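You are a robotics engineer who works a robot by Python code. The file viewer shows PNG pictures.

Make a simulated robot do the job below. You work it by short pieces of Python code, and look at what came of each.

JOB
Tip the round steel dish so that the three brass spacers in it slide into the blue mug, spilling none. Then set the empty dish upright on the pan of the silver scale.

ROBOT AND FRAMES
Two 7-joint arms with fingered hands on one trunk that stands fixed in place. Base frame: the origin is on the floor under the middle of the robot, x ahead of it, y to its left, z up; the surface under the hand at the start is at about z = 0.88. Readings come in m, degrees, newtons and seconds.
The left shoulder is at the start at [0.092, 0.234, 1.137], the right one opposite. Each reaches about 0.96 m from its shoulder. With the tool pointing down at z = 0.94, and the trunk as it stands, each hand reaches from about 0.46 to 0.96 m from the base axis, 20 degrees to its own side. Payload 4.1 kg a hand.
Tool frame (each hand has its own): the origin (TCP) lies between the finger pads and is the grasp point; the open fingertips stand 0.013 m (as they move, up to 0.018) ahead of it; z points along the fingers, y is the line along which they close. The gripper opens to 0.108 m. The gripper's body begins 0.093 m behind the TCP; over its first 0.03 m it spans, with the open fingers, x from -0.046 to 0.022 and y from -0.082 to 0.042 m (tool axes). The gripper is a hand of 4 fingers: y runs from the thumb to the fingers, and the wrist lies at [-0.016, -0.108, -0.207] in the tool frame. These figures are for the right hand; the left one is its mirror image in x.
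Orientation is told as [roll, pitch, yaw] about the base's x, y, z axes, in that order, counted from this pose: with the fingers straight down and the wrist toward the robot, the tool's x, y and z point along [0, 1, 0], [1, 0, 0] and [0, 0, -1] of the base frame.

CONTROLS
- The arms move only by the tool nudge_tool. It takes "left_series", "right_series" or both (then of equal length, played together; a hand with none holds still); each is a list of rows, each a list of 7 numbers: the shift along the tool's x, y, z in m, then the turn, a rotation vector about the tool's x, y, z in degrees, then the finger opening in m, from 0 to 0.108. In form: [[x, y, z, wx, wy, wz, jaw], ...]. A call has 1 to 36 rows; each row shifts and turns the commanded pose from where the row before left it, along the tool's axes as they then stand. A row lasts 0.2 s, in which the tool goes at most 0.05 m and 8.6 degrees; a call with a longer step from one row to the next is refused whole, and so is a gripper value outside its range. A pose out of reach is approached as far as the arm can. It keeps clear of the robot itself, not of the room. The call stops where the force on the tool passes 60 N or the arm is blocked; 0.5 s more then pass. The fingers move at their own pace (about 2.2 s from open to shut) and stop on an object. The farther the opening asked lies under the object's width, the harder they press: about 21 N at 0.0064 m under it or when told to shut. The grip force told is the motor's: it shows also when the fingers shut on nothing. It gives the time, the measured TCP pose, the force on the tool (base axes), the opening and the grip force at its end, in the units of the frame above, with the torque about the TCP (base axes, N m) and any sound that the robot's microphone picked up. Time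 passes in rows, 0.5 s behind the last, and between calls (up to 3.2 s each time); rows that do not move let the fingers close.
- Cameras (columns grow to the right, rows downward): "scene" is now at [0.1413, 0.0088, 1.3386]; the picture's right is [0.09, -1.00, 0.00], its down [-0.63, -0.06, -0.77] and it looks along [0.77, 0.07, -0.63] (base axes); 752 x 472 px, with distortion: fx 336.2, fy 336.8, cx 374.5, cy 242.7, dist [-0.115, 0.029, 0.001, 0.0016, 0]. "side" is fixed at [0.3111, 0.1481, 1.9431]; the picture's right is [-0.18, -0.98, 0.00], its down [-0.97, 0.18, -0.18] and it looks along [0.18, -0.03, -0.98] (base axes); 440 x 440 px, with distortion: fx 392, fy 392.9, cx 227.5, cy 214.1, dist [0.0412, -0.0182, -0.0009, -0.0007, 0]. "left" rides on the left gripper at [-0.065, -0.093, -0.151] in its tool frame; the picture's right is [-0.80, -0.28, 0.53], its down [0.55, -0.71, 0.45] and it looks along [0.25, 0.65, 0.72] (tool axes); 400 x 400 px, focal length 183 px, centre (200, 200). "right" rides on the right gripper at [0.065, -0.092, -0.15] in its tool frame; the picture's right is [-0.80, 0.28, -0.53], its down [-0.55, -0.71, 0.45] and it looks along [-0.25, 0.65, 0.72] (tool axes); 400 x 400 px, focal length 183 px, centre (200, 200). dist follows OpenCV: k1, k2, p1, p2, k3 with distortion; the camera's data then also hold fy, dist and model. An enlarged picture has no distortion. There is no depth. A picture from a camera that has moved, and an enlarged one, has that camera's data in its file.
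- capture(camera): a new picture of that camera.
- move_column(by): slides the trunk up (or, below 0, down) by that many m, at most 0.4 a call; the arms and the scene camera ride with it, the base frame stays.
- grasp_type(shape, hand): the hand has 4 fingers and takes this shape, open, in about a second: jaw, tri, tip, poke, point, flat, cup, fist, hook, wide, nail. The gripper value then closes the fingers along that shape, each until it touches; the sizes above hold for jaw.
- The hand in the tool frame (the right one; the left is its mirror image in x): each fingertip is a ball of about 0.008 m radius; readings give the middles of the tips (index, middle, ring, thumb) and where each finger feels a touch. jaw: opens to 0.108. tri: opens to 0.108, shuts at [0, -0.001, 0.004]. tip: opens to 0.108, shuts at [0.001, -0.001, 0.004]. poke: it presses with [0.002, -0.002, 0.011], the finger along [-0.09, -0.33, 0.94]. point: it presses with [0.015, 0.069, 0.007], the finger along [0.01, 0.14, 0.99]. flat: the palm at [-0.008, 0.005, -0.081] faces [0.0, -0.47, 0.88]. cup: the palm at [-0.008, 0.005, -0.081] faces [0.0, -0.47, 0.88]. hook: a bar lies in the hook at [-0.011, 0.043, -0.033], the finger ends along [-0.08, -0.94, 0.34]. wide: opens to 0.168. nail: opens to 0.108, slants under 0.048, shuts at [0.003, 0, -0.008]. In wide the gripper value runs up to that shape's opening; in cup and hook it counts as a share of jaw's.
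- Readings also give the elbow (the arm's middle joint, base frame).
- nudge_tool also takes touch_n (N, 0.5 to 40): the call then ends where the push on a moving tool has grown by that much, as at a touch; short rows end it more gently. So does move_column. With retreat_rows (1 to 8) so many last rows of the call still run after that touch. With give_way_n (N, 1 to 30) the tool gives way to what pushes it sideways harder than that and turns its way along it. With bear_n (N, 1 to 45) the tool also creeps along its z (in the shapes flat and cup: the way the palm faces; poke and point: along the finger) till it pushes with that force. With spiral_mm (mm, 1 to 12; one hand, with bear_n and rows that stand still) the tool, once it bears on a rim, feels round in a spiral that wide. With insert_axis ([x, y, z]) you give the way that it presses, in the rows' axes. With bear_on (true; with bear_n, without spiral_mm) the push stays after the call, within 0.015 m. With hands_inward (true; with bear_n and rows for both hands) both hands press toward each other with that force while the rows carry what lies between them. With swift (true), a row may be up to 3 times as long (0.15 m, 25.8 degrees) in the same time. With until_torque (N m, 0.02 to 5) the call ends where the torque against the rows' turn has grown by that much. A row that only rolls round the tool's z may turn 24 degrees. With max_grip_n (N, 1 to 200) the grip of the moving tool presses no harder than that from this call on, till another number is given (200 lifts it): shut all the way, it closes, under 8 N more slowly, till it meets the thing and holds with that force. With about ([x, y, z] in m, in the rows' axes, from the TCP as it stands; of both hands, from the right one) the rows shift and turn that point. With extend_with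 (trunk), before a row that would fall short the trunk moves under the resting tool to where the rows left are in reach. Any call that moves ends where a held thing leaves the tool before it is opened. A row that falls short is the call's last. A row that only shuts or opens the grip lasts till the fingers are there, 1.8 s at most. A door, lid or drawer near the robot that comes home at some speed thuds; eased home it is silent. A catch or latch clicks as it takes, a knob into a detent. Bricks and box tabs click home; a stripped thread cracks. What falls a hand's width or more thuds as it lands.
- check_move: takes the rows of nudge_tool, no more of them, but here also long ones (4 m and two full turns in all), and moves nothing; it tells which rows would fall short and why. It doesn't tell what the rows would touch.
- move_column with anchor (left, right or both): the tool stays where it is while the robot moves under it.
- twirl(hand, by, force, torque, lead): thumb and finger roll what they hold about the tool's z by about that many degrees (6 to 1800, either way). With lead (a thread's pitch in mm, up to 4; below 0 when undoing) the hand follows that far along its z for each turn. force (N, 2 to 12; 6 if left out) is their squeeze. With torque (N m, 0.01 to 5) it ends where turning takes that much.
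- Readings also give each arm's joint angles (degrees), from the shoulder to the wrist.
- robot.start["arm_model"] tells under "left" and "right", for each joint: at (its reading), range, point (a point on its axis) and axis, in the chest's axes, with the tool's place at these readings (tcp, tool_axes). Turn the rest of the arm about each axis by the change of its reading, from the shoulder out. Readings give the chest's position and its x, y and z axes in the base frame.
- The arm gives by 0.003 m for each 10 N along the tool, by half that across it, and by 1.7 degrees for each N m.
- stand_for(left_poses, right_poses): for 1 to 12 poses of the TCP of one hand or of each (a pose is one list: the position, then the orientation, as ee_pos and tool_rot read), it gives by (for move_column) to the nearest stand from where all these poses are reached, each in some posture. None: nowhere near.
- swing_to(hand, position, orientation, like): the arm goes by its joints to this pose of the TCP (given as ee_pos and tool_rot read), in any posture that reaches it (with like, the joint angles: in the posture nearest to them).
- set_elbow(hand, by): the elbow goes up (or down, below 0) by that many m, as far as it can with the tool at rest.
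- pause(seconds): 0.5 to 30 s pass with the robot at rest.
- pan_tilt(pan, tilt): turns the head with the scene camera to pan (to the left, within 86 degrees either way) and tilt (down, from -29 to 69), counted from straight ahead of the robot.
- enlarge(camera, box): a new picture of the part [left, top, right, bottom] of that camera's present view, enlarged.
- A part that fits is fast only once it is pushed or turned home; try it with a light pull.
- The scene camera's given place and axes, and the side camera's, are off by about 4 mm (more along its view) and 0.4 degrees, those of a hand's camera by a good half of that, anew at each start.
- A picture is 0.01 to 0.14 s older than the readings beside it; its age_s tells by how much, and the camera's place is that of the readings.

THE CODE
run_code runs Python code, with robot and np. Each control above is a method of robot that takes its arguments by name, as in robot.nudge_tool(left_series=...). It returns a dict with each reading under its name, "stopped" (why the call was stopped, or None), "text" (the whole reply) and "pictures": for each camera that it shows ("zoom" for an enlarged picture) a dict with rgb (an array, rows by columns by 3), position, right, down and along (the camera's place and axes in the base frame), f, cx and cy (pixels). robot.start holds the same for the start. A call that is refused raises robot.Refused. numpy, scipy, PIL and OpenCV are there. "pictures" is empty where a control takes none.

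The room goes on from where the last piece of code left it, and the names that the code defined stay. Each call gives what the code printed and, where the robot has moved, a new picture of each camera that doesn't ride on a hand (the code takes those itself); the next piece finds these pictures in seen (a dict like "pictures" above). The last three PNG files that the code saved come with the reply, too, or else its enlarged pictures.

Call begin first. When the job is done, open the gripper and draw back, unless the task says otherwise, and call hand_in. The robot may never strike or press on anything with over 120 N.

Request:
begin()

```text
The code runs in /workdir/runs/start0.
clock: 0.0
left_ee_pos: [0.552, 0.3892, 1.311]
left_tool_rot: [-0.1, 0.0, -0.1]
left_contact_force: [0.1, 0.2, 0.6]
left_ft_torque: [0.04, 0.01, 0.02]
left_width: 0.1075
left_grip_force: 0.0
left_shape: jaw
left_fingertips: [[-0.0094, 0.0616, 0.0035], [0.0105, 0.0623, 0.0045], [0.029, 0.0623, 0.0], [0.0068, -0.0615, 0.0017]]
left_joint angles: [84.0, 77.7, -21.2, 104.5, 88.2, -114.2, 43.9]
left_elbow: [0.293, 0.5441, 1.2418]
right_ee_pos: [0.5653, -0.1656, 1.2955]
right_tool_rot: [0.0, 0.1, 0.0]
right_contact_force: [-1.3, 1.0, -0.2]
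right_ft_torque: [0.01, 0.01, -0.01]
right_width: 0.1077
right_grip_force: 0.1
right_shape: jaw
right_fingertips: [[0.0089, 0.0611, 0.0045], [-0.0099, 0.0619, 0.0037], [-0.0278, 0.0623, 0.0004], [-0.0073, -0.0618, 0.0018]]
right_joint angles: [100.6, 59.5, -40.1, 111.8, 87.8, -112.9, 71.7]
right_elbow: [0.3759, -0.4399, 1.2883]
trunk travel left (down, up): [-0.625, 0.315]
chest position: [0.0045, 0.0014, 1.1175]
chest axes: [[1.0, -0.0002, -0.0038], [0.0002, 1.0, -0.0008], [0.0038, 0.0008, 1.0]]
head pan, tilt: [5.2, 39.2]
at 0 s; pictures: scene, side
```

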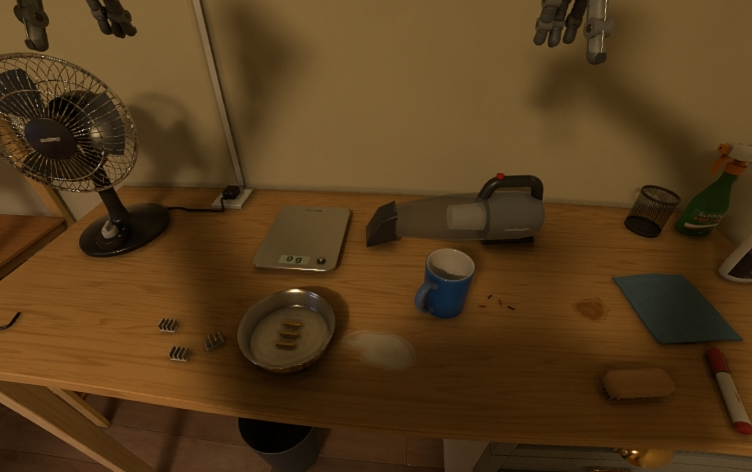

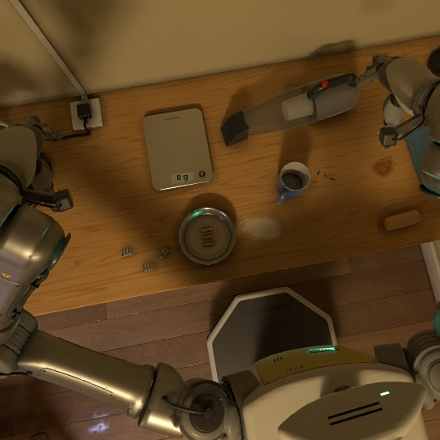

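```python
import numpy as np, cv2
from PIL import Image
print(robot.start.keys())
for k,v in robot.start['pictures'].items():
    print(k,{a:b for a,b in v.items() if a!='rgb'})
print(robot.start['arm_model'])
z1=robot.enlarge(camera='scene',box=[220,260,360,390])
z2=robot.enlarge(camera='scene',box=[390,225,510,335])
z3=robot.enlarge(camera='side',box=[130,90,330,290])
for z in (z1,z2,z3):
    print(z['text']); print({a:b for a,b in z['pictures']['zoom'].items() if a!='rgb'}, z['pictures']['zoom']['rgb'].shape)
```

```text
dict_keys(['stopped', 'text', 'clock', 'left_ee_pos', 'left_tool_rot', 'left_contact_force', 'left_ft_torque', 'left_width', 'left_grip_force', 'left_shape', 'left_fingertips', 'left_joint angles', 'left_elbow', 'right_ee_pos', 'right_tool_rot', 'right_contact_force', 'right_ft_torque', 'right_width', 'right_grip_force', 'right_shape', 'right_fingertips', 'right_joint angles', 'right_elbow', 'trunk travel left (down, up)', 'chest position', 'chest axes', 'head pan, tilt', 'pictures', 'arm_model'])
scene {'position': array([0.1413, 0.0088, 1.3386]), 'right': array([ 9.000e-02, -9.959e-01,  4.000e-04]), 'down': array([-0.6318, -0.0574, -0.773 ]), 'along': array([ 0.7699,  0.0693, -0.6344]), 'f': 336.2, 'cx': 374.5, 'cy': 242.7, 'fy': 336.8, 'dist': array([-0.115 ,  0.029 ,  0.001 ,  0.0016,  0.    ]), 'model': 'radial', 'age_s': 0.036}
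right {'position': array([ 0.4709, -0.1013,  1.4469]), 'right': array([ 0.2834, -0.7971,  0.5332]), 'down': array([-0.7049, -0.5501, -0.4479]), 'along': array([ 0.6503, -0.2489, -0.7177]), 'f': 183.2, 'cx': 200.0, 'cy': 200.0, 'age_s': 0.021}
left {'position': array([0.4585, 0.3242, 1.4633]), 'right': array([-0.2852, -0.7977, -0.5314]), 'down': array([-0.7054,  0.55  , -0.4471]), 'along': array([ 0.6489,  0.2473, -0.7196]), 'f': 183.2, 'cx': 200.0, 'cy': 200.0, 'age_s': 0.037}
side {'position': array([0.3111, 0.1481, 1.9431]), 'right': array([-0.1817, -0.9834,  0.    ]), 'down': array([-0.9669,  0.1786, -0.182 ]), 'along': array([ 0.179 , -0.0331, -0.9833]), 'f': 392.0, 'cx': 227.5, 'cy': 214.1, 'fy': 392.9, 'dist': array([ 0.0412, -0.0182, -0.0009, -0.0007,  0.    ]), 'model': 'radial', 'age_s': 0.015}
{'left': {'at': [83.96, 77.73, -21.24, 104.46, 88.22, -114.2, 43.87], 'range': [[-66.0, 170.0], [-23.0, 147.0], [-147.0, 147.0], [2.0, 144.0], [-164.0, 164.0], [-115.0, 115.0], [-172.0, 172.0]], 'point': [[0.0657, 0.1648, 0.0007], [0.0873, 0.2326, 0.0194], [0.1434, 0.3299, 0.0436], [0.2871, 0.5432, 0.1253], [0.3342, 0.4988, 0.2145], [0.4315, 0.4037, 0.4046], [0.4649, 0.4038, 0.3609]], 'axis': [[0.0011, -0.9551, -0.2962], [0.1015, -0.2946, 0.9502], [-0.4883, -0.8469, -0.2104], [0.7711, -0.3059, -0.5585], [-0.2737, 0.6327, -0.7244], [-0.5506, -0.7206, -0.4213], [-0.6071, -0.0006, 0.7946]], 'slides': [False, False, False, False, False, False, False], 'tcp': [0.5411, 0.3877, 0.1984], 'tool_axes': [[-0.0001, 1.0, 0.0008], [1.0, 0.0001, 0.0067], [0.0067, 0.0008, -1.0]]}, 'right': {'at': [100.58, 59.55, -40.08, 111.79, 87.83, -112.91, 71.67], 'range': [[-66.0, 170.0], [-23.0, 147.0], [-147.0, 147.0], [2.0, 144.0], [-164.0, 164.0], [-115.0, 115.0], [-172.0, 172.0]], 'point': [[0.0657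, -0.1665, 0.0004], [0.087, -0.2325, 0.0251], [0.1703, -0.3019, 0.0631], [0.3736, -0.4416, 0.1725], [0.3975, -0.3588, 0.2412], [0.4453, -0.1831, 0.3878], [0.4787, -0.1831, 0.3441]], 'axis': [[-0.0011, -0.9556, 0.2948], [0.1873, -0.2898, -0.9386], [0.7251, -0.6038, 0.3311], [-0.6276, -0.3816, 0.6786], [-0.006, 0.874, 0.4859], [0.7542, -0.3151, 0.5761], [0.6071, 0.0005, -0.7946]], 'slides': [False, False, False, False, False, False, False], 'tcp': [0.5549, -0.1668, 0.1816], 'tool_axes': [[0.0002, 1.0, 0.0007], [1.0, -0.0002, 0.0067], [0.0067, 0.0007, -1.0]]}}
3.45 times; it has an f, cx and cy of its own
{'position': array([0.1413, 0.0088, 1.3386]), 'right': array([ 9.000e-02, -9.959e-01,  4.000e-04]), 'down': array([-0.6318, -0.0574, -0.773 ]), 'along': array([ 0.7699,  0.0693, -0.6344]), 'f': 1160.3, 'cx': 680.8, 'cy': -59.8, 'age_s': 0.036} (472, 752, 3)
4.19 times; it has an f, cx and cy of its own
{'position': array([0.1413, 0.0088, 1.3386]), 'right': array([ 9.000e-02, -9.959e-01,  4.000e-04]), 'down': array([-0.6318, -0.0574, -0.773 ]), 'along': array([ 0.7699,  0.0693, -0.6344]), 'f': 1410.2, 'cx': 52.2, 'cy': 75.7, 'age_s': 0.036} (472, 752, 3)
2.21 times; it has an f, cx and cy of its own
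{'position': array([0.3111, 0.1481, 1.9431]), 'right': array([-0.1817, -0.9834,  0.    ]), 'down': array([-0.9669,  0.1786, -0.182 ]), 'along': array([ 0.179 , -0.0331, -0.9833]), 'f': 865.1, 'cx': 214.3, 'cy': 272.3, 'age_s': 0.015} (440, 440, 3)
at 0 s; pictures: 002_zoom.png, 003_zoom.png, 004_zoom.png
```

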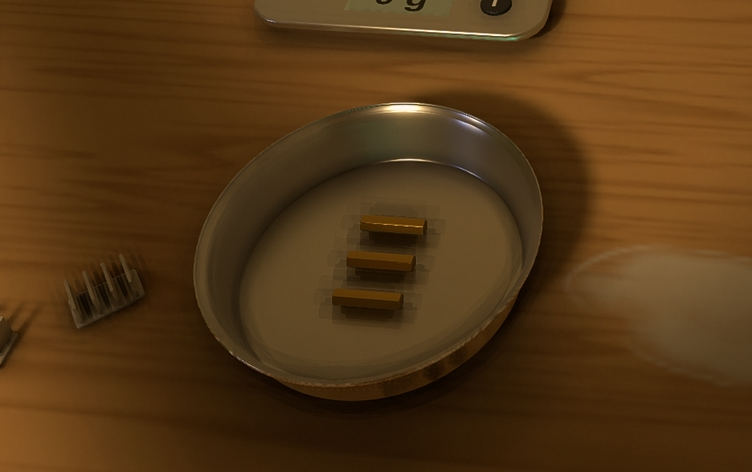

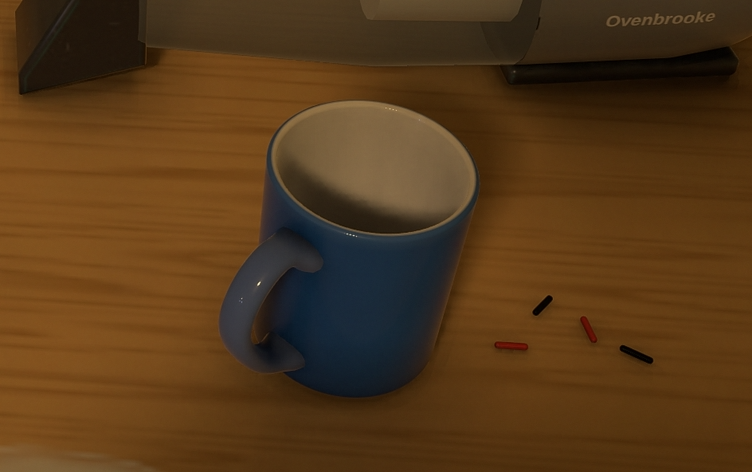

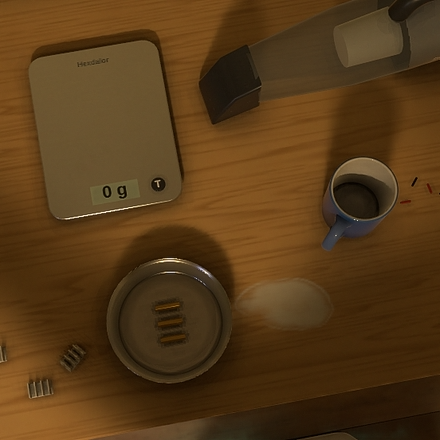

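```python
P1=z1['pictures']['zoom'];P2=z2['pictures']['zoom'];P3=z3['pictures']['zoom']
P4=robot.enlarge(camera='side',box=[170,198,246,274])['pictures']['zoom']
P5=robot.enlarge(camera='side',box=[255,143,331,219])['pictures']['zoom']
P6=robot.enlarge(camera='side',box=[130,100,230,200])['pictures']['zoom']
def ray(P,u,v):
    d=P['along']+P['right']*(u-P['cx'])/P['f']+P['down']*(v-P['cy'])/P['f']
    return d/np.linalg.norm(d)
def onz(P,u,v,z):
    d=ray(P,u,v); return P['position']+d*(z-P['position'][2])/d[2]
def proj(P,X):
    X=np.atleast_2d(X)-P['position']
    w=X@P['along']
    return np.c_[P['cx']+P['f']*(X@P['right'])/w,P['cy']+P['f']*(X@P['down'])/w]
def tri(*obs):
    A=np.zeros((3,3));b=np.zeros(3)
    for P,u,v in obs:
        d=ray(P,u,v);M=np.eye(3)-np.outer(d,d);A+=M;b+=M@P['position']
    return np.linalg.solve(A,b)
for P in (P4,P5,P6): print(P['f'],P['cx'],P['cy'])
```

```text
2272.2 332.8 93.4
2274.6 -159.4 411.0
1730.1 428.7 501.0
at 0 s; pictures: 005_zoom.png, 006_zoom.png, 007_zoom.png
```

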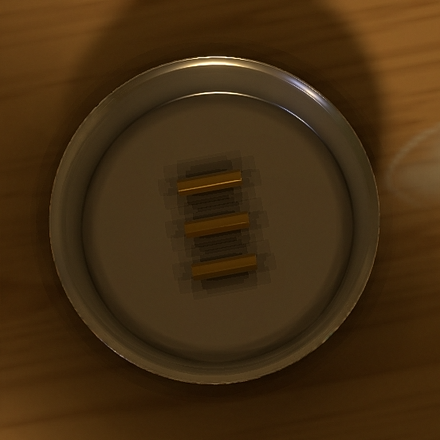

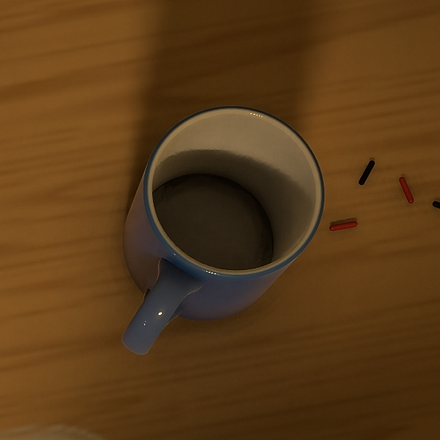

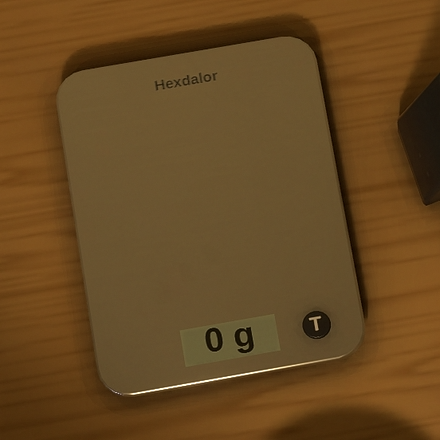

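```python
from scipy.optimize import least_squares
def fitcirc(obs,x0):
    def res(p):
        r=[]
        for P,pts in obs:
            for u,v in pts:
                X=onz(P,u,v,p[2]); r.append(np.hypot(X[0]-p[0],X[1]-p[1])-p[3])
        return r
    s=least_squares(res,x0); return s.x,np.round(s.fun*1000,1)
dishobs=[(P1,[(194,272),(543,215),(405,102),(342,387),(250,369),(500,315),(220,195),(300,127),(500,135)]),(P4,[(49,220),(380,217),(214,57),(216,384),(99,104),(333,334)])]
print(fitcirc(dishobs,[0.5,0.18,0.91,0.075]))
mugobs=[(P2,[(267,160),(479,185),(357,100),(385,239),(300,215),(450,130)]),(P5,[(144,192),(325,191),(232,106),(232,279),(170,130),(299,250)])]
print(fitcirc(mugobs,[0.55,-0.05,0.97,0.04]))
print('spacers',tri((P1,393,224),(P4,210,183)),tri((P1,381,261),(P4,217,225)),tri((P1,368,298),(P4,224,266)))
print('red',tri((P2,511,346),(P5,343,225)),tri((P2,588,329),(P5,406,190)),tri((P2,542,305),(P5,367,172)))
print('dish floor',[onz(P4,u,v,0.882) for u,v in [(83,227),(352,227),(217,93),(217,360)]])
P7=robot.enlarge(camera='scene',box=[240,195,365,280])['pictures']['zoom']
```

```text
(array([0.45235437, 0.17788313, 0.90198982, 0.07689964]), array([ 0.1,  0.6,  0.7,  0.6,  1.2,  0.7,  0.5,  0.8, -0.9, -1. , -0.1,
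       -0.4, -1.6, -0.5, -0.8]))
(array([ 0.55685852, -0.07817091,  0.95998865,  0.04044687]), array([-1.2,  2.3, -0.9, -0.3,  0.5,  2. ,  1.6, -1.5, -1.4,  0.9,  0.2,
       -2.1]))
spacers [0.47293837 0.17749097 0.87828826] [0.45283258 0.17771242 0.87685177] [0.43308807 0.17790345 0.87655893]
red [ 0.55435295 -0.15043135  0.86164754] [ 0.56548962 -0.18449885  0.86352427] [ 0.57818298 -0.16753756  0.86294989]
dish floor [array([0.46281813, 0.23938631, 0.882     ]), array([0.43985505, 0.11510513, 0.882     ]), array([0.51444582, 0.16643097, 0.882     ]), array([0.39011586, 0.18820667, 0.882     ])]
at 0 s; pictures: 008_zoom.png
```

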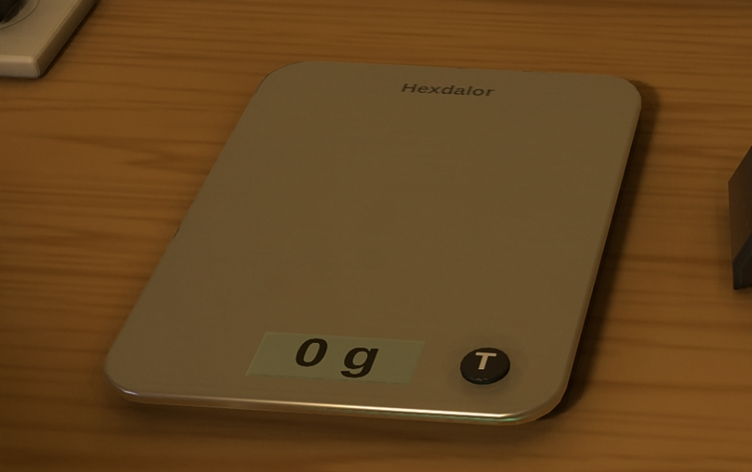

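```python
print('T',tri((P7,485,362),(P6,316,324)))
print('logo',tri((P7,448,89),(P6,186,81)))
print('disp',tri((P7,265,332),(P6,180,328)),tri((P7,425,341),(P6,274,315)),tri((P7,414,383),(P6,280,351)),tri((P7,247,375),(P6,185,366)))
for uv in [(55,72),(305,33),(366,355),(105,400)]: print(onz(P6,*uv,0.888))
def save(P,name,s=2):
    im=Image.fromarray(P['rgb'].astype(np.uint8)); im=im.resize((im.width*s,im.height*s),Image.BICUBIC); im.save(name)
L0=robot.capture(camera='left')['pictures']['left'];R0=robot.capture(camera='right')['pictures']['right']
save(L0,'l.png');save(R0,'r.png')
```

```text
T [0.63037102 0.16163499 0.8808099 ]
logo [0.80883196 0.21723871 0.87936007]
disp [0.6439928  0.24867937 0.87721813] [0.64154598 0.18707539 0.87926659] [0.61782864 0.18638369 0.87940244] [0.61906614 0.2486085  0.87753595]
[0.82618523 0.29995656 0.888     ]
[0.82340993 0.13556144 0.888     ]
[0.60233818 0.13443885 0.888     ]
[0.60337428 0.30047004 0.888     ]
at 0 s; pictures: l.png, r.png
```

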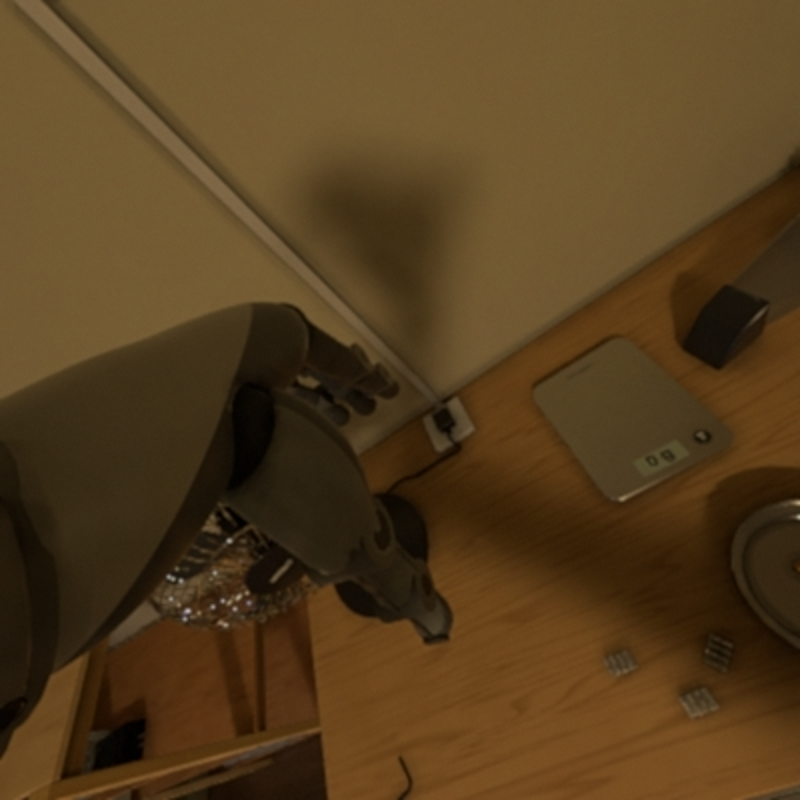

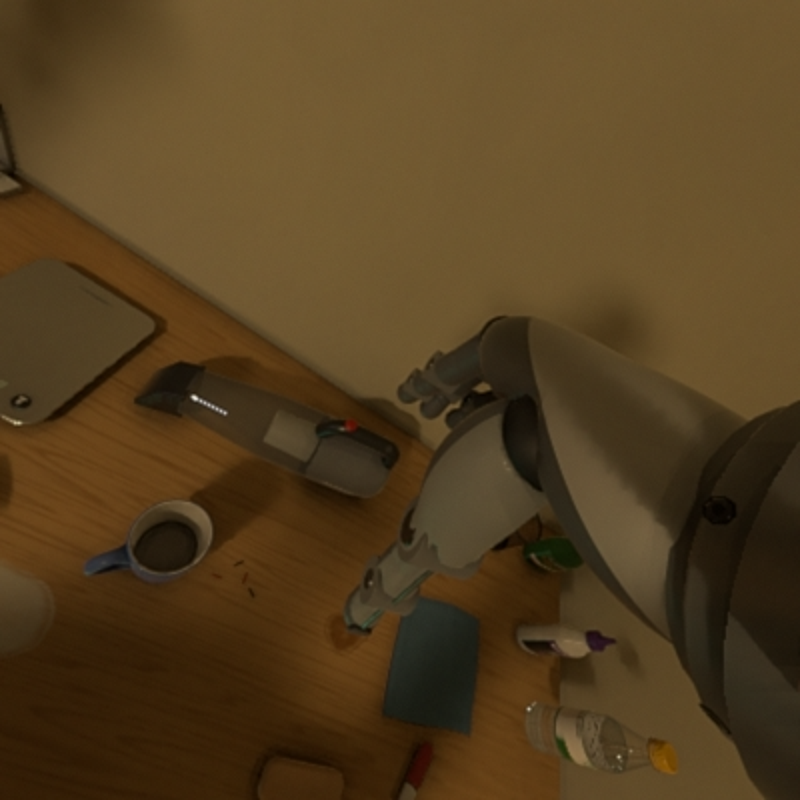

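```python
from scipy.spatial.transform import Rotation as Rot, Slerp
R0m=np.array([[0,1,0],[1,0,0],[0,0,-1.]]).T
def rpy2R(r): return Rot.from_euler('xyz',r,degrees=True).as_matrix()@R0m
def R2rpy(R): return Rot.from_matrix(R@R0m.T).as_euler('xyz',degrees=True)
S=dict(robot.start)
def upd(r):
    for k,v in r.items():
        if k not in('pictures',): S[k]=v
    return r
def pose(h): return np.array(S[h+'_ee_pos'],float),rpy2R(S[h+'_tool_rot'])
def rows_from(p,R,way,jaw):
    rows=[]
    for i,(p2,R2) in enumerate(way):
        d=R.T@(np.array(p2)-p); w=Rot.from_matrix(R.T@R2).as_rotvec(degrees=True)
        j=jaw[i] if hasattr(jaw,'__len__') else jaw
        rows.append([*map(float,d),*map(float,w),float(j)]); p,R=np.array(p2),R2
    return rows
def interp(p,R,p2,R2,dl=0.03,da=6,n=None):
    p2=np.array(p2,float)
    w=Rot.from_matrix(R2@R.T).as_rotvec()
    if n is None: n=max(1,int(np.ceil(np.linalg.norm(p2-p)/dl)),int(np.ceil(np.degrees(np.linalg.norm(w))/da)))
    return [(p+(p2-p)*t,Rot.from_rotvec(w*t).as_matrix()@R) for t in np.arange(1,n+1)/n]
def show(h):
    print(h,'pos',S[h+'_ee_pos'],'rot',S[h+'_tool_rot'],'F',S[h+'_contact_force'],'T',S[h+'_ft_torque'],'w',S[h+'_width'],'g',S[h+'_grip_force'],'\n  q',S[h+'_joint angles'],'elbow',S[h+'_elbow'],'stopped',S['stopped'])
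def check(h,poses,jaw=0.1):
    p,R=pose(h); rows=rows_from(p,R,[(np.array(a),rpy2R(b) if np.ndim(b)==1 else b) for a,b in poses],jaw)
    r=robot.check_move(**{h+'_series':rows}); print(r['text']); return r
def move(h,p2,r2,jaw,dl=0.03,da=6,**kw):
    p,R=pose(h); R2=rpy2R(r2) if np.ndim(r2)==1 else r2
    rows=rows_from(p,R,interp(p,R,p2,R2,dl,da),jaw)
    for i in range(0,len(rows),36):
        r=upd(robot.nudge_tool(**{h+'_series':rows[i:i+36]},**kw))
        if r['stopped']: break
    show(h); return r
for yaw in (0,45,90):
    print('--- right yaw',yaw)
    check('right',[([0.5,0.0,1.15],[0,0,yaw]),([0.452,0.178,1.0],[0,0,yaw]),([0.452,0.178,0.87],[0,0,yaw]),([0.452,0.178,1.02],[0,0,yaw]),([0.557,0.01,1.0],[0,0,0]),([0.557,-0.02,1.03],[50,0,0]),([0.557,-0.05,1.05],[90,0,0]),([0.557,-0.07,1.05],[115,0,0]),([0.557,0.0,1.1],[50,0,0]),([0.73,0.217,1.0],[0,0,30]),([0.73,0.217,0.89],[0,0,30])])
for yaw in (0,-45,-90):
    print('--- left yaw',yaw)
    check('left',[([0.5,0.2,1.2],[0,0,yaw]),([0.452,0.178,1.0],[0,0,yaw]),([0.452,0.178,0.87],[0,0,yaw]),([0.452,0.178,1.02],[0,0,yaw]),([0.557,-0.16,1.0],[0,0,0]),([0.557,-0.13,1.03],[-50,0,0]),([0.557,-0.1,1.05],[-90,0,0]),([0.557,-0.08,1.05],[-115,0,0]),([0.557,0.0,1.1],[-50,0,0]),([0.73,0.217,1.0],[0,0,0]),([0.73,0.217,0.89],[0,0,0])])
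```

```text
--- right yaw 0
every row is in reach
right fingertips at the last pose, as now bent (base frame): [[0.777, 0.255, 0.887], [0.788, 0.239, 0.887], [0.797, 0.223, 0.891], [0.68, 0.18, 0.889]]
--- right yaw 45
every row is in reach
right fingertips at the last pose, as now bent (base frame): [[0.777, 0.255, 0.887], [0.788, 0.239, 0.887], [0.797, 0.224, 0.891], [0.68, 0.18, 0.889]]
--- right yaw 90
every row is in reach
right fingertips at the last pose, as now bent (base frame): [[0.777, 0.255, 0.887], [0.788, 0.239, 0.887], [0.797, 0.223, 0.891], [0.68, 0.18, 0.889]]
--- left yaw 0
left hand would fall short: row 2, 3, 4, 5 (row 2: joint 4, 6 at its end (1 is at the shoulder); short by 0.135 m and 0.0 degrees; another posture of the arm reaches the last pose; with extend_with the robot looks for a place from which the rows are in reach)
left fingertips at the last pose, as now bent (base frame): [[0.789, 0.209, 0.887], [0.79, 0.228, 0.887], [0.79, 0.246, 0.891], [0.667, 0.224, 0.889]]
--- left yaw -45
left hand would fall short: row 2, 3, 4, 5 (row 2: joint 4 at its end (1 is at the shoulder); short by 0.071 m and 0.0 degrees; another posture of the arm reaches the last pose; with extend_with the robot looks for a place from which the rows are in reach)
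left fingertips at the last pose, as now bent (base frame): [[0.789, 0.209, 0.887], [0.79, 0.228, 0.887], [0.79, 0.246, 0.891], [0.667, 0.224, 0.889]]
--- left yaw -90
every row is in reach
left fingertips at the last pose, as now bent (base frame): [[0.789, 0.209, 0.887], [0.79, 0.228, 0.887], [0.79, 0.246, 0.891], [0.667, 0.224, 0.889]]
at 0 s; pictures: scene, side
```

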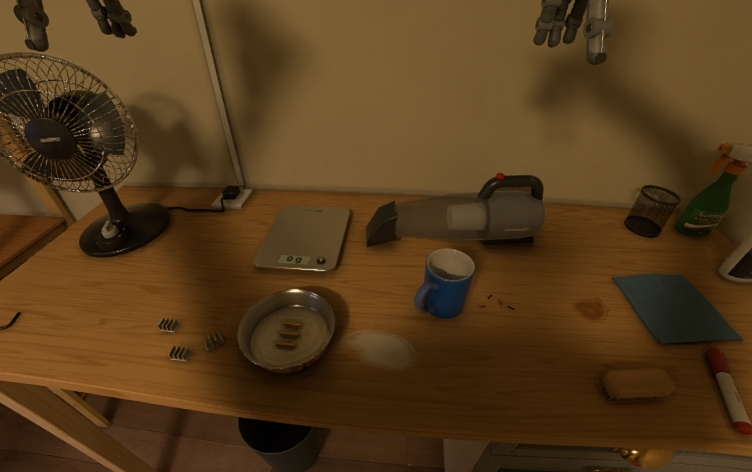

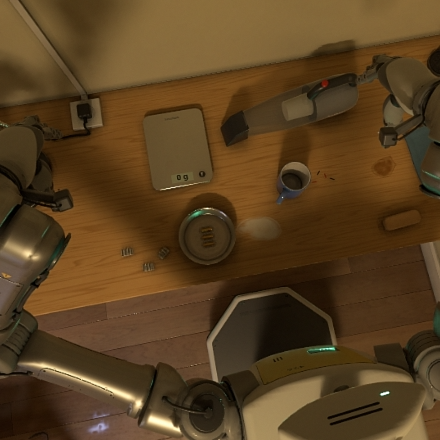

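```python
move('right',[0.52,-0.03,1.2],[0,0,45],0.108)
move('right',[0.5,0.05,1.10],[0,0,90],0.108)
r=upd(robot.grasp_type(shape='wide',hand='right')); print(r['text'])
r=upd(robot.nudge_tool(right_series=[[0,0,0,0,0,0,0.168]]*2)); print(S['right_width'],S['right_fingertips'])
Z=robot.enlarge(camera='scene',box=[220,20,520,260])['pictures']['zoom']
```

```text
right pos [0.5161, -0.0309, 1.2014] rot [0.0, 0.1, 44.7] F [0.0, -0.5, -0.3] T [-0.02, 0.03, -0.02] w 0.1077 g 0.1 
  q [93.8, 53.6, -41.8, 123.2, 93.2, -87.8, 49.5] elbow [0.4093, -0.4181, 1.2453] stopped None
right pos [0.5023, 0.0527, 1.0974] rot [0.1, 0.1, 90.0] F [-0.5, 0.4, -0.5] T [0.0, 0.02, 0.0] w 0.1077 g 0.2 
  q [83.0, 39.4, -42.4, 117.1, 99.9, -78.8, 6.5] elbow [0.4553, -0.3576, 1.1512] stopped None
clock: 5.9
left_ee_pos: [0.5519, 0.3896, 1.3108]
left_tool_rot: [-0.2, 0.0, -0.1]
left_contact_force: [0.0, 0.1, -0.2]
left_ft_torque: [0.0, 0.02, 0.0]
left_width: 0.1075
left_grip_force: 0.1
left_shape: jaw
left_fingertips: [[-0.0094, 0.0616, 0.0035], [0.0105, 0.0623, 0.0045], [0.029, 0.0623, 0.0], [0.0068, -0.0615, 0.0017]]
left_joint angles: [84.1, 77.7, -21.2, 104.4, 88.3, -114.3, 43.9]
left_elbow: [0.293, 0.5441, 1.2418]
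right_ee_pos: [0.5026, 0.0528, 1.0975]
right_tool_rot: [0.1, 0.0, 89.9]
right_contact_force: [0.7, 0.1, 0.4]
right_ft_torque: [0.02, 0.01, -0.01]
right_width: 0.1652
right_grip_force: 0.1
right_shape: wide
right_fingertips: [[0.0089, 0.0896, -0.0168], [-0.0099, 0.089, -0.0158], [-0.028, 0.088, -0.0186], [-0.0103, -0.0901, -0.0149]]
right_joint angles: [82.9, 39.4, -42.3, 117.1, 99.8, -78.8, 6.6]
right_elbow: [0.4553, -0.3576, 1.1512]
trunk travel left (down, up): [-0.625, 0.315]
chest position: [0.0042, 0.0017, 1.118]
chest axes: [[1.0, 0.0, -0.0041], [0.0, 1.0, -0.0013], [0.0041, 0.0013, 1.0]]
head pan, tilt: [5.2, 39.2]
0.1669 [[0.0093, 0.0906, -0.0191], [-0.011, 0.0921, -0.0193], [-0.028, 0.0921, -0.0228], [-0.0093, -0.0907, -0.0163]]
at 6 s; pictures: scene, side, 022_zoom.png
```

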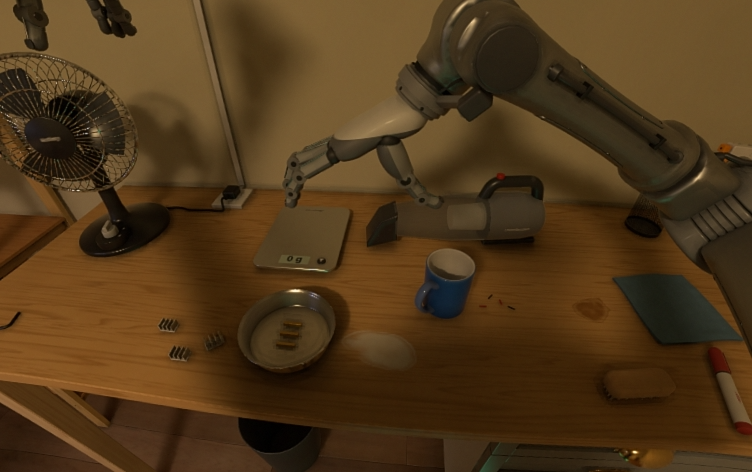

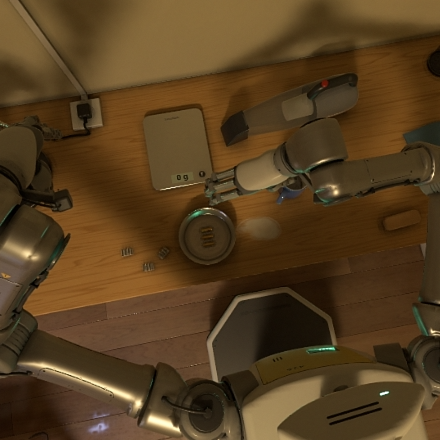

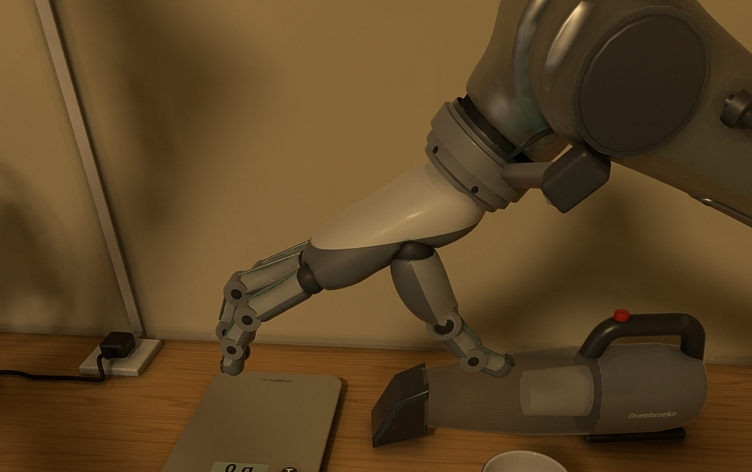

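```python
def grip(h,w,n=2,**kw):
    r=upd(robot.nudge_tool(**{h+'_series':[[0,0,0,0,0,0,w]]*n},**kw)); print(w,S[h+'_width'],S[h+'_grip_force'],S[h+'_fingertips']); return r
ims=[]
def snap():
    Z=robot.enlarge(camera='scene',box=[275,110,455,240])['pictures']['zoom']; ims.append(Z); return Z
grip('right',0.145); snap()
upd(robot.grasp_type(shape='jaw',hand='right'))
grip('right',0.03); snap()
grip('right',0.004); snap()
```

```text
0.145 0.1462 0.0 [[0.0083, 0.0786, -0.0087], [-0.0103, 0.0804, -0.0088], [-0.0283, 0.0799, -0.0121], [-0.0093, -0.0755, -0.0045]]
0.03 0.0302 0.0 [[0.0084, 0.0213, 0.0052], [-0.0101, 0.0228, 0.0041], [-0.0271, 0.0235, 0.0002], [-0.001, -0.0227, 0.0026]]
0.004 0.0027 0.1 [[0.0078, 0.0089, 0.0055], [-0.01, 0.0101, 0.0037], [-0.0269, 0.0108, 0.0003], [0.0015, -0.0097, 0.0027]]
at 13 s; pictures: scene, side, 025_zoom.png, 028_zoom.png, 030_zoom.png
```

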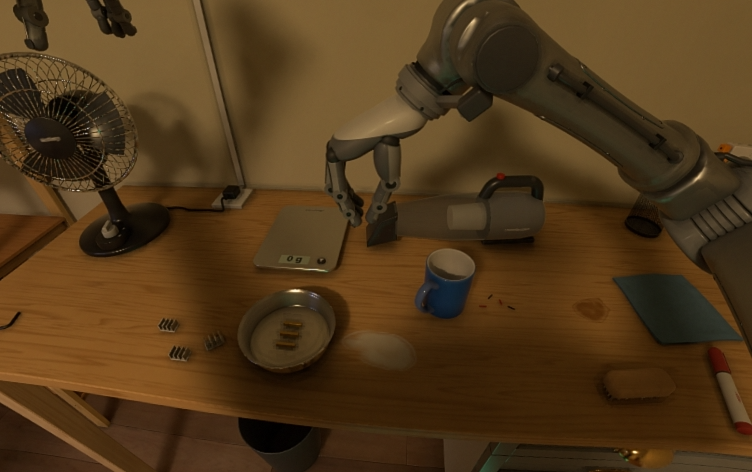

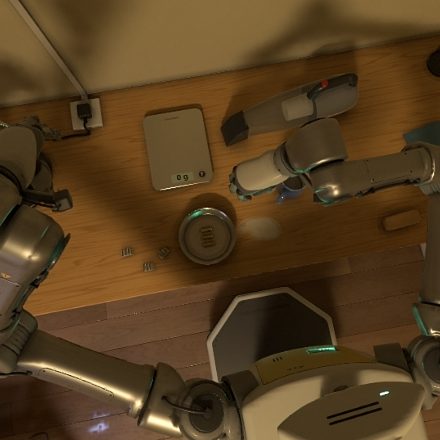

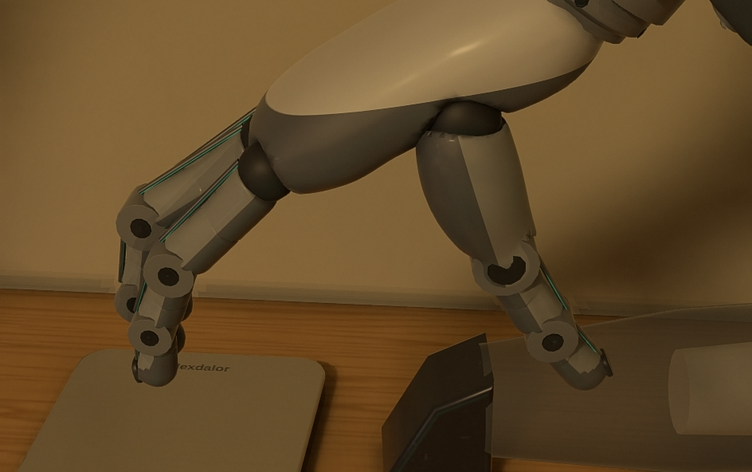

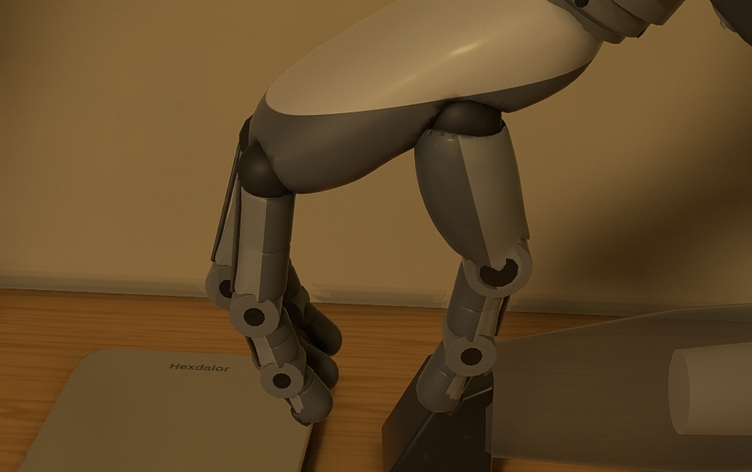

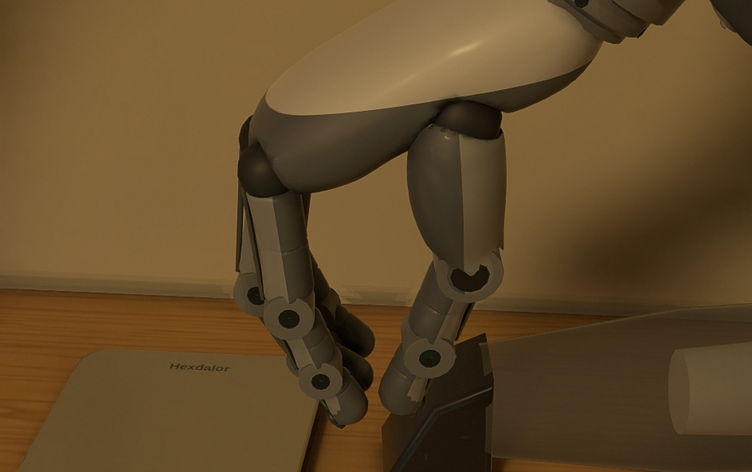

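```python
move('right',[0.52,-0.2,1.2],[0,0,60],0.06)
move('right',[0.56,-0.42,1.22],[0,0,20],0.06)
DC=np.array([0.4524,0.1779]); MC=np.array([0.557,-0.078]); ZT=0.87
def plan(psi,psip,al=25,psis=-80):
    e=lambda a:np.array([np.cos(np.radians(a)),np.sin(np.radians(a))])
    g=DC+0.07*e(psi); L=[]
    L.append(([*g,1.02],[0,al,psi])); L.append(([*g,ZT+0.02],[0,al,psi])); L.append(([*g,1.03],[0,al+10,psi]))
    for phi in (0,40,80,115):
        f=np.radians(phi); a=0.147*np.cos(f)+0.01*np.sin(f); b=0.147*np.sin(f)-0.01*np.cos(f)
        L.append(([*(MC+(a+0.01)*e(psip)),0.97+0.04*max(0,1-phi/70)+b],[0,al+(10 if phi==0 else 0)-phi,psip]))
    s=np.array([0.73,0.217])+0.07*e(psis)
    L.append(([*s,1.0],[0,al+10,psis]));L.append(([*s,0.905],[0,al,psis]))
    return L
for psi,psip in [(0,-60),(0,-90),(-30,-70),(-60,-60),(-90,-90)]:
    L=plan(psi,psip); print('==',psi,psip)
    print(robot.stand_for(left_poses=[list(map(float,a))+list(map(float,b)) for a,b in L])['text'])
    check('left',L,0.02)
```

```text
right pos [0.521, -0.2025, 1.1994] rot [-0.3, -0.1, 60.6] F [0.9, 0.4, 1.0] T [-0.05, -0.02, 0.01] w 0.0585 g 0.1 
  q [78.2, 72.9, -26.5, 118.4, 113.0, -86.7, 12.0] elbow [0.3178, -0.5331, 1.2079] stopped None
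right pos [0.5581, -0.4183, 1.2249] rot [0.3, 0.3, 20.0] F [0.3, 1.0, 0.1] T [-0.04, 0.02, 0.03] w 0.0585 g 0.2 
  q [71.7, 92.2, -27.9, 107.0, 103.2, -88.4, 20.2] elbow [0.2077, -0.5852, 1.2295] stopped None
== 0 -60
by: None
left hand would fall short: row 4 (row 4: the arm is stretched; short by 0.018 m and 3.0 degrees; another posture of the arm reaches the last pose; with extend_with the robot looks for a place from which the rows are in reach)
left fingertips at the last pose, as now bent (base frame): [[0.742, 0.095, 0.876], [0.761, 0.098, 0.875], [0.779, 0.099, 0.879], [0.738, 0.206, 0.929]]
== 0 -90
by: None
every row is in reach
left fingertips at the last pose, as now bent (base frame): [[0.742, 0.095, 0.876], [0.761, 0.098, 0.875], [0.779, 0.099, 0.879], [0.738, 0.206, 0.929]]
== -30 -70
by: None
every row is in reach
left fingertips at the last pose, as now bent (base frame): [[0.742, 0.095, 0.876], [0.761, 0.098, 0.875], [0.779, 0.099, 0.879], [0.738, 0.206, 0.929]]
== -60 -60
by: None
left hand would fall short: row 4 (row 4: the arm is stretched; short by 0.017 m and 0.0 degrees; another posture of the arm reaches the last pose; with extend_with the robot looks for a place from which the rows are in reach)
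left fingertips at the last pose, as now bent (base frame): [[0.742, 0.095, 0.876], [0.761, 0.098, 0.875], [0.779, 0.099, 0.879], [0.738, 0.206, 0.929]]
== -90 -90
by: None
every row is in reach
left fingertips at the last pose, as now bent (base frame): [[0.742, 0.095, 0.876], [0.761, 0.098, 0.875], [0.779, 0.099, 0.879], [0.738, 0.206, 0.929]]
at 18 s; pictures: scene, side
```

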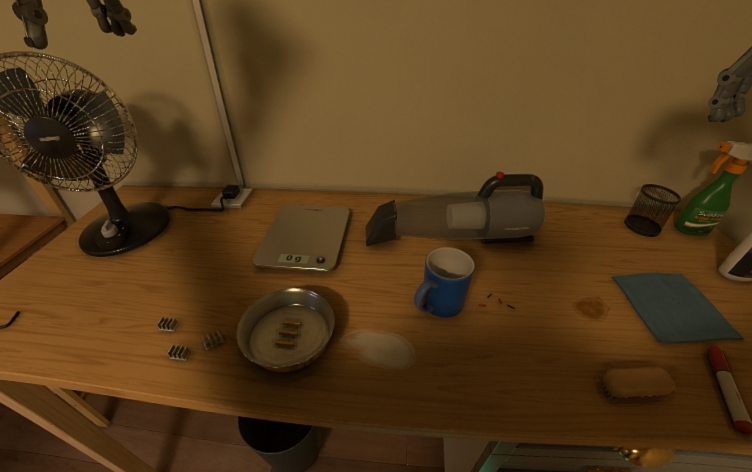

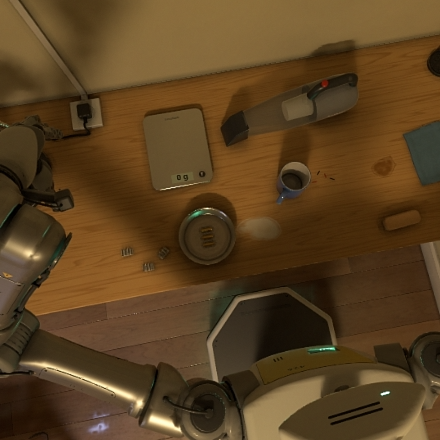

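```python
AM=robot.start['arm_model']
def fk(h,q,chest=None,pts=False):
    m=AM[h]; Rm=np.eye(3); t=np.zeros(3); P=[]
    for a,p,q0,qi in zip(m['axis'],m['point'],m['at'],q):
        a=np.array(a);p=np.array(p); P.append(Rm@p+t)
        Ri=Rot.from_rotvec(a/np.linalg.norm(a)*np.radians(qi-q0)).as_matrix()
        t=t+Rm@(p-Ri@p); Rm=Rm@Ri
    C=np.array(S['chest axes']).T; c=np.array(S['chest position']) if chest is None else chest
    pos=c+C@(Rm@np.array(m['tcp'])+t); R=C@Rm@np.array(m['tool_axes']).T
    if pts: return pos,R,[c+C@x for x in P]
    return pos,R
def ik(h,p,R,q0,dz=0):
    rg=np.array(AM[h]['range']); c=np.array(S['chest position'])+[0,0,dz]
    def res(q):
        a,B=fk(h,q,c); u=(q-rg.mean(1))/(np.diff(rg)[:,0]/2)
        return np.r_[(a-p)*100,Rot.from_matrix(B@R.T).as_rotvec()*30,0.1*u**4,(q-q0)*0.0008]
    s=least_squares(res,np.clip(q0,rg[:,0]+.1,rg[:,1]-.1),bounds=(rg[:,0],rg[:,1]),max_nfev=60)
    return s.x,np.linalg.norm(s.fun[:3])/100,np.degrees(np.linalg.norm(s.fun[3:6])/30)
print(fk('left',S['left_joint angles'])[0],S['left_ee_pos'])
for psi,psip,dz in [(0,-90,0),(0,-90,0.1),(-45,-90,0.1),(-90,-90,0.1),(0,-105,0.1),(0,-75,0.1)]:
    print('==',psi,psip,dz); q=np.array(S['left_joint angles'])
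    for p,r in plan(psi,psip):
        q,e,a=ik('left',np.array(p),rpy2R(r),q,dz); pts=fk('left',q,np.array(S['chest position'])+[0,0,dz],True)[2]
        print(np.round(p,3),r,np.round(q),round(e,3),round(a,1),'elb',np.round(pts[3],2),'wr',np.round(pts[5],2))
```

```text
[0.54609212 0.38702792 1.31444873] [0.5511, 0.3882, 1.3117]
== 0 -90 0
[0.522 0.178 1.02 ] [0, 25, 0] [ 87.  68. -65. 127.  94. -90.  79.] 0.0 0.0 elb [0.36 0.5  1.22] wr [0.51 0.19 1.25]
[0.522 0.178 0.89 ] [0, 25, 0] [ 79.  66. -79. 130.  77. -78.  83.] 0.0 0.0 elb [0.36 0.5  1.17] wr [0.51 0.19 1.12]
[0.522 0.178 1.03 ] [0, 35, 0] [101.  67. -81. 119. 108. -85.  71.] 0.0 0.0 elb [0.36 0.48 1.28] wr [0.55 0.19 1.26]
[ 0.557 -0.235  1.   ] [0, 35, -90] [112.  -2. -77.  54. 108. -87. -12.] 0.0 0.0 elb [0.41 0.04 1.23] wr [ 0.57 -0.27  1.23]
[ 0.557 -0.207  1.074] [0, -15, -90] [ 89.  28. -58.  99.  95. -53.  -1.] 0.0 0.0 elb [0.47 0.27 1.16] wr [ 0.57 -0.05  1.25]
[ 0.557 -0.123  1.113] [0, -55, -90] [ 57.  32. -33. 114. 100. -36. -19.] 0.0 0.0 elb [0.42 0.37 0.98] wr [0.57 0.11 1.14]
[ 0.557 -0.035  1.107] [0, -90, -90] [ 31.   8.  -2. 111. 121. -51. -52.] 0.0 0.0 elb [0.31 0.27 0.81] wr [0.57 0.17 1.  ]
[0.742 0.148 1.   ] [0, 35, -80] [ 94.  33. -73.  60.  98. -94. -34.] 0.0 0.0 elb [0.47 0.29 1.2 ] wr [0.76 0.12 1.23]
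[0.742 0.148 0.905] [0, 25, -80] [ 86.  38. -75.  68. 100. -79. -34.] 0.0 0.0 elb [0.46 0.34 1.15] wr [0.76 0.16 1.14]
== 0 -90 0.1
[0.522 0.178 1.02 ] [0, 25, 0] [ 72.  64. -65. 130.  80. -88.  81.] 0.0 0.0 elb [0.36 0.5  1.24] wr [0.51 0.19 1.25]
[0.522 0.178 0.89 ] [0, 25, 0] [ 65.  60. -78. 126.  62. -77.  83.] 0.0 0.0 elb [0.36 0.5  1.18] wr [0.51 0.19 1.12]
[0.522 0.178 1.03 ] [0, 35, 0] [ 87.  65. -79. 122.  95. -81.  75.] 0.0 0.0 elb [0.37 0.48 1.3 ] wr [0.55 0.19 1.26]
[ 0.557 -0.235  1.   ] [0, 35, -90] [102.  -5. -80.  58.  99. -82.  -9.] 0.0 0.0 elb [0.43 0.04 1.26] wr [ 0.57 -0.27  1.23]
[ 0.557 -0.207  1.074] [0, -15, -90] [ 78.  24. -60. 101.  84. -51.  -2.] 0.0 0.0 elb [0.47 0.27 1.18] wr [ 0.57 -0.05  1.25]
[ 0.557 -0.123  1.113] [0, -55, -90] [ 46.  27. -32. 112.  99. -40. -32.] 0.0 0.0 elb [0.38 0.35 1.  ] wr [0.57 0.11 1.14]
[ 0.557 -0.035  1.107] [0, -90, -90] [ 24.   5.  -1. 102. 125. -62. -65.] 0.0 0.0 elb [0.26 0.26 0.88] wr [0.57 0.17 1.  ]
[0.742 0.148 1.   ] [0, 35, -80] [ 84.  31. -69.  63.  88. -90. -32.] 0.0 0.0 elb [0.47 0.3  1.22] wr [0.76 0.12 1.23]
[0.742 0.148 0.905] [0, 25, -80] [ 76.  33. -71.  65.  90. -75. -35.] 0.0 0.0 elb [0.46 0.33 1.18] wr [0.76 0.16 1.14]
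== -45 -90 0.1
[0.502 0.128 1.02 ] [0, 25, -45] [ 72.  57. -62. 130.  83. -85.  42.] 0.0 0.0 elb [0.39 0.47 1.22] wr [0.51 0.15 1.25]
[0.502 0.128 0.89 ] [0, 25, -45] [ 64.  54. -76. 126.  66. -74.  42.] 0.0 0.0 elb [0.39 0.47 1.16] wr [0.51 0.15 1.12]
[0.502 0.128 1.03 ] [0, 35, -45] [ 89.  56. -79. 123.  95. -81.  40.] 0.0 0.0 elb [0.41 0.44 1.3 ] wr [0.53 0.12 1.26]
[ 0.557 -0.235  1.   ] [0, 35, -90] [102.  -5. -80.  58. 100. -81.  -9.] 0.0 0.0 elb [0.43 0.04 1.27] wr [ 0.57 -0.27  1.23]
[ 0.557 -0.207  1.074] [0, -15, -90] [ 79.  25. -62. 101.  85. -49.  -1.] 0.0 0.0 elb [0.47 0.27 1.19] wr [ 0.57 -0.05  1.25]
[ 0.557 -0.123  1.113] [0, -55, -90] [ 48.  29. -34. 112. 102. -37. -33.] 0.0 0.0 elb [0.38 0.36 1.02] wr [0.57 0.11 1.14]
[ 0.557 -0.035  1.107] [0, -90, -90] [ 25.   6.  -2. 102. 126. -62. -66.] 0.0 0.0 elb [0.26 0.26 0.88] wr [0.57 0.17 1.  ]
[0.742 0.148 1.   ] [0, 35, -80] [ 84.  31. -69.  63.  88. -90. -32.] 0.0 0.0 elb [0.47 0.3  1.22] wr [0.76 0.12 1.23]
[0.742 0.148 0.905] [0, 25, -80] [ 76.  33. -71.  65.  90. -75. -35.] 0.0 0.0 elb [0.46 0.33 1.18] wr [0.76 0.16 1.14]
== -90 -90 0.1
[0.452 0.108 1.02 ] [0, 25, -90] [ 72.  54. -60. 135.  91. -85.   6.] 0.0 0.0 elb [0.4  0.45 1.21] wr [0.47 0.12 1.25]
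[0.452 0.108 0.89 ] [0, 25, -90] [ 64.  51. -75. 132.  72. -75.   4.] 0.0 0.0 elb [0.4  0.45 1.15] wr [0.47 0.12 1.12]
[0.452 0.108 1.03 ] [0, 35, -90] [ 91.  53. -78. 133.  96. -80.   9.] 0.0 0.0 elb [0.42 0.42 1.31] wr [0.47 0.08 1.26]
[ 0.557 -0.235  1.   ] [0, 35, -90] [103.  -5. -81.  57. 101. -81.  -9.] 0.0 0.0 elb [0.43 0.04 1.27] wr [ 0.57 -0.27  1.23]
[ 0.557 -0.207  1.074] [0, -15, -90] [ 80.  26. -63. 101.  86. -47.  -1.] 0.0 0.0 elb [0.47 0.28 1.2 ] wr [ 0.57 -0.05  1.25]
[ 0.557 -0.123  1.113] [0, -55, -90] [ 48.  30. -35. 112. 103. -36. -33.] 0.0 0.0 elb [0.38 0.37 1.02] wr [0.57 0.11 1.14]
[ 0.557 -0.035  1.107] [0, -90, -90] [ 25.   6.  -2. 102. 126. -61. -66.] 0.0 0.0 elb [0.26 0.26 0.88] wr [0.57 0.17 1.  ]
[0.742 0.148 1.   ] [0, 35, -80] [ 84.  31. -69.  63.  88. -90. -32.] 0.0 0.0 elb [0.47 0.3  1.22] wr [0.76 0.12 1.23]
[0.742 0.148 0.905] [0, 25, -80] [ 76.  33. -71.  65.  90. -75. -35.] 0.0 0.0 elb [0.46 0.33 1.18] wr [0.76 0.16 1.14]
== 0 -105 0.1
[0.522 0.178 1.02 ] [0, 25, 0] [ 72.  64. -65. 130.  80. -88.  81.] 0.0 0.0 elb [0.36 0.5  1.24] wr [0.51 0.19 1.25]
[0.522 0.178 0.89 ] [0, 25, 0] [ 65.  60. -78. 126.  62. -77.  83.] 0.0 0.0 elb [0.36 0.5  1.18] wr [0.51 0.19 1.12]
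[0.522 0.178 1.03 ] [0, 35, 0] [ 87.  65. -79. 122.  95. -81.  75.] 0.0 0.0 elb [0.37 0.48 1.3 ] wr [0.55 0.19 1.26]
[ 0.516 -0.23   1.   ] [0, 35, -105] [102.  -1. -80.  72.  99. -80. -13.] 0.0 0.0 elb [0.44 0.07 1.27] wr [ 0.52 -0.26  1.23]
[ 0.524 -0.203  1.074] [0, -15, -105] [ 78.  23. -56.  99.  99. -57. -21.] 0.0 0.0 elb [0.47 0.26 1.18] wr [ 0.58 -0.05  1.25]
[ 0.545 -0.122  1.113] [0, -55, -105] [ 48.  20. -23. 100. 115. -61. -46.] 0.0 0.0 elb [0.39 0.31 1.  ] wr [0.62 0.1  1.14]
[ 0.568 -0.036  1.107] [0, -90, -105] [ 34.   4.   2.  86. 132. -78. -63.] 0.0 0.0 elb [0.32 0.24 0.92] wr [0.64 0.16 1.  ]
[0.742 0.148 1.   ] [0, 35, -80] [ 83.  31. -68.  62.  87. -91. -32.] 0.0 0.0 elb [0.47 0.3  1.22] wr [0.76 0.12 1.23]
[0.742 0.148 0.905] [0, 25, -80] [ 76.  33. -70.  65.  90. -76. -35.] 0.0 0.0 elb [0.46 0.33 1.18] wr [0.76 0.16 1.14]
== 0 -75 0.1
[0.522 0.178 1.02 ] [0, 25, 0] [ 72.  64. -65. 130.  80. -88.  81.] 0.0 0.0 elb [0.36 0.5  1.24] wr [0.51 0.19 1.25]
[0.522 0.178 0.89 ] [0, 25, 0] [ 65.  60. -78. 126.  62. -77.  83.] 0.0 0.0 elb [0.36 0.5  1.18] wr [0.51 0.19 1.12]
[0.522 0.178 1.03 ] [0, 35, 0] [ 87.  65. -79. 122.  95. -81.  75.] 0.0 0.0 elb [0.37 0.48 1.3 ] wr [0.55 0.19 1.26]
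[ 0.598 -0.23   1.   ] [0, 35, -75] [102. -10. -79.  40.  99. -84.  -7.] 0.0 0.0 elb [0.41 0.02 1.25] wr [ 0.62 -0.25  1.23]
[ 0.59  -0.203  1.074] [0, -15, -75] [ 77.  25. -62. 102.  67. -51.  19.] 0.0 0.0 elb [0.47 0.28 1.17] wr [ 0.57 -0.05  1.25]
[ 0.569 -0.122  1.113] [0, -55, -75] [ 47.  33. -47. 120.  54. -21.  10.] 0.0 0.0 elb [0.37 0.39 1.02] wr [0.52 0.11 1.14]
[ 0.546 -0.036  1.107] [0, -90, -75] [ 34.  39. -56. 114.  39.  33.  14.] 0.0 0.0 elb [0.3  0.44 0.98] wr [0.51 0.17 1.  ]
[0.742 0.148 1.   ] [0, 35, -80] [  97.   29. -113.   38.  -51.   75.  119.] 0.0 0.0 elb [0.47 0.27 1.29] wr [0.76 0.12 1.23]
[0.742 0.148 0.905] [0, 25, -80] [  85.   32. -100.   39.  -57.   66.  117.] 0.0 0.0 elb [0.47 0.31 1.22] wr [0.76 0.16 1.14]
at 18 s; pictures: none, as the robot has not moved
```

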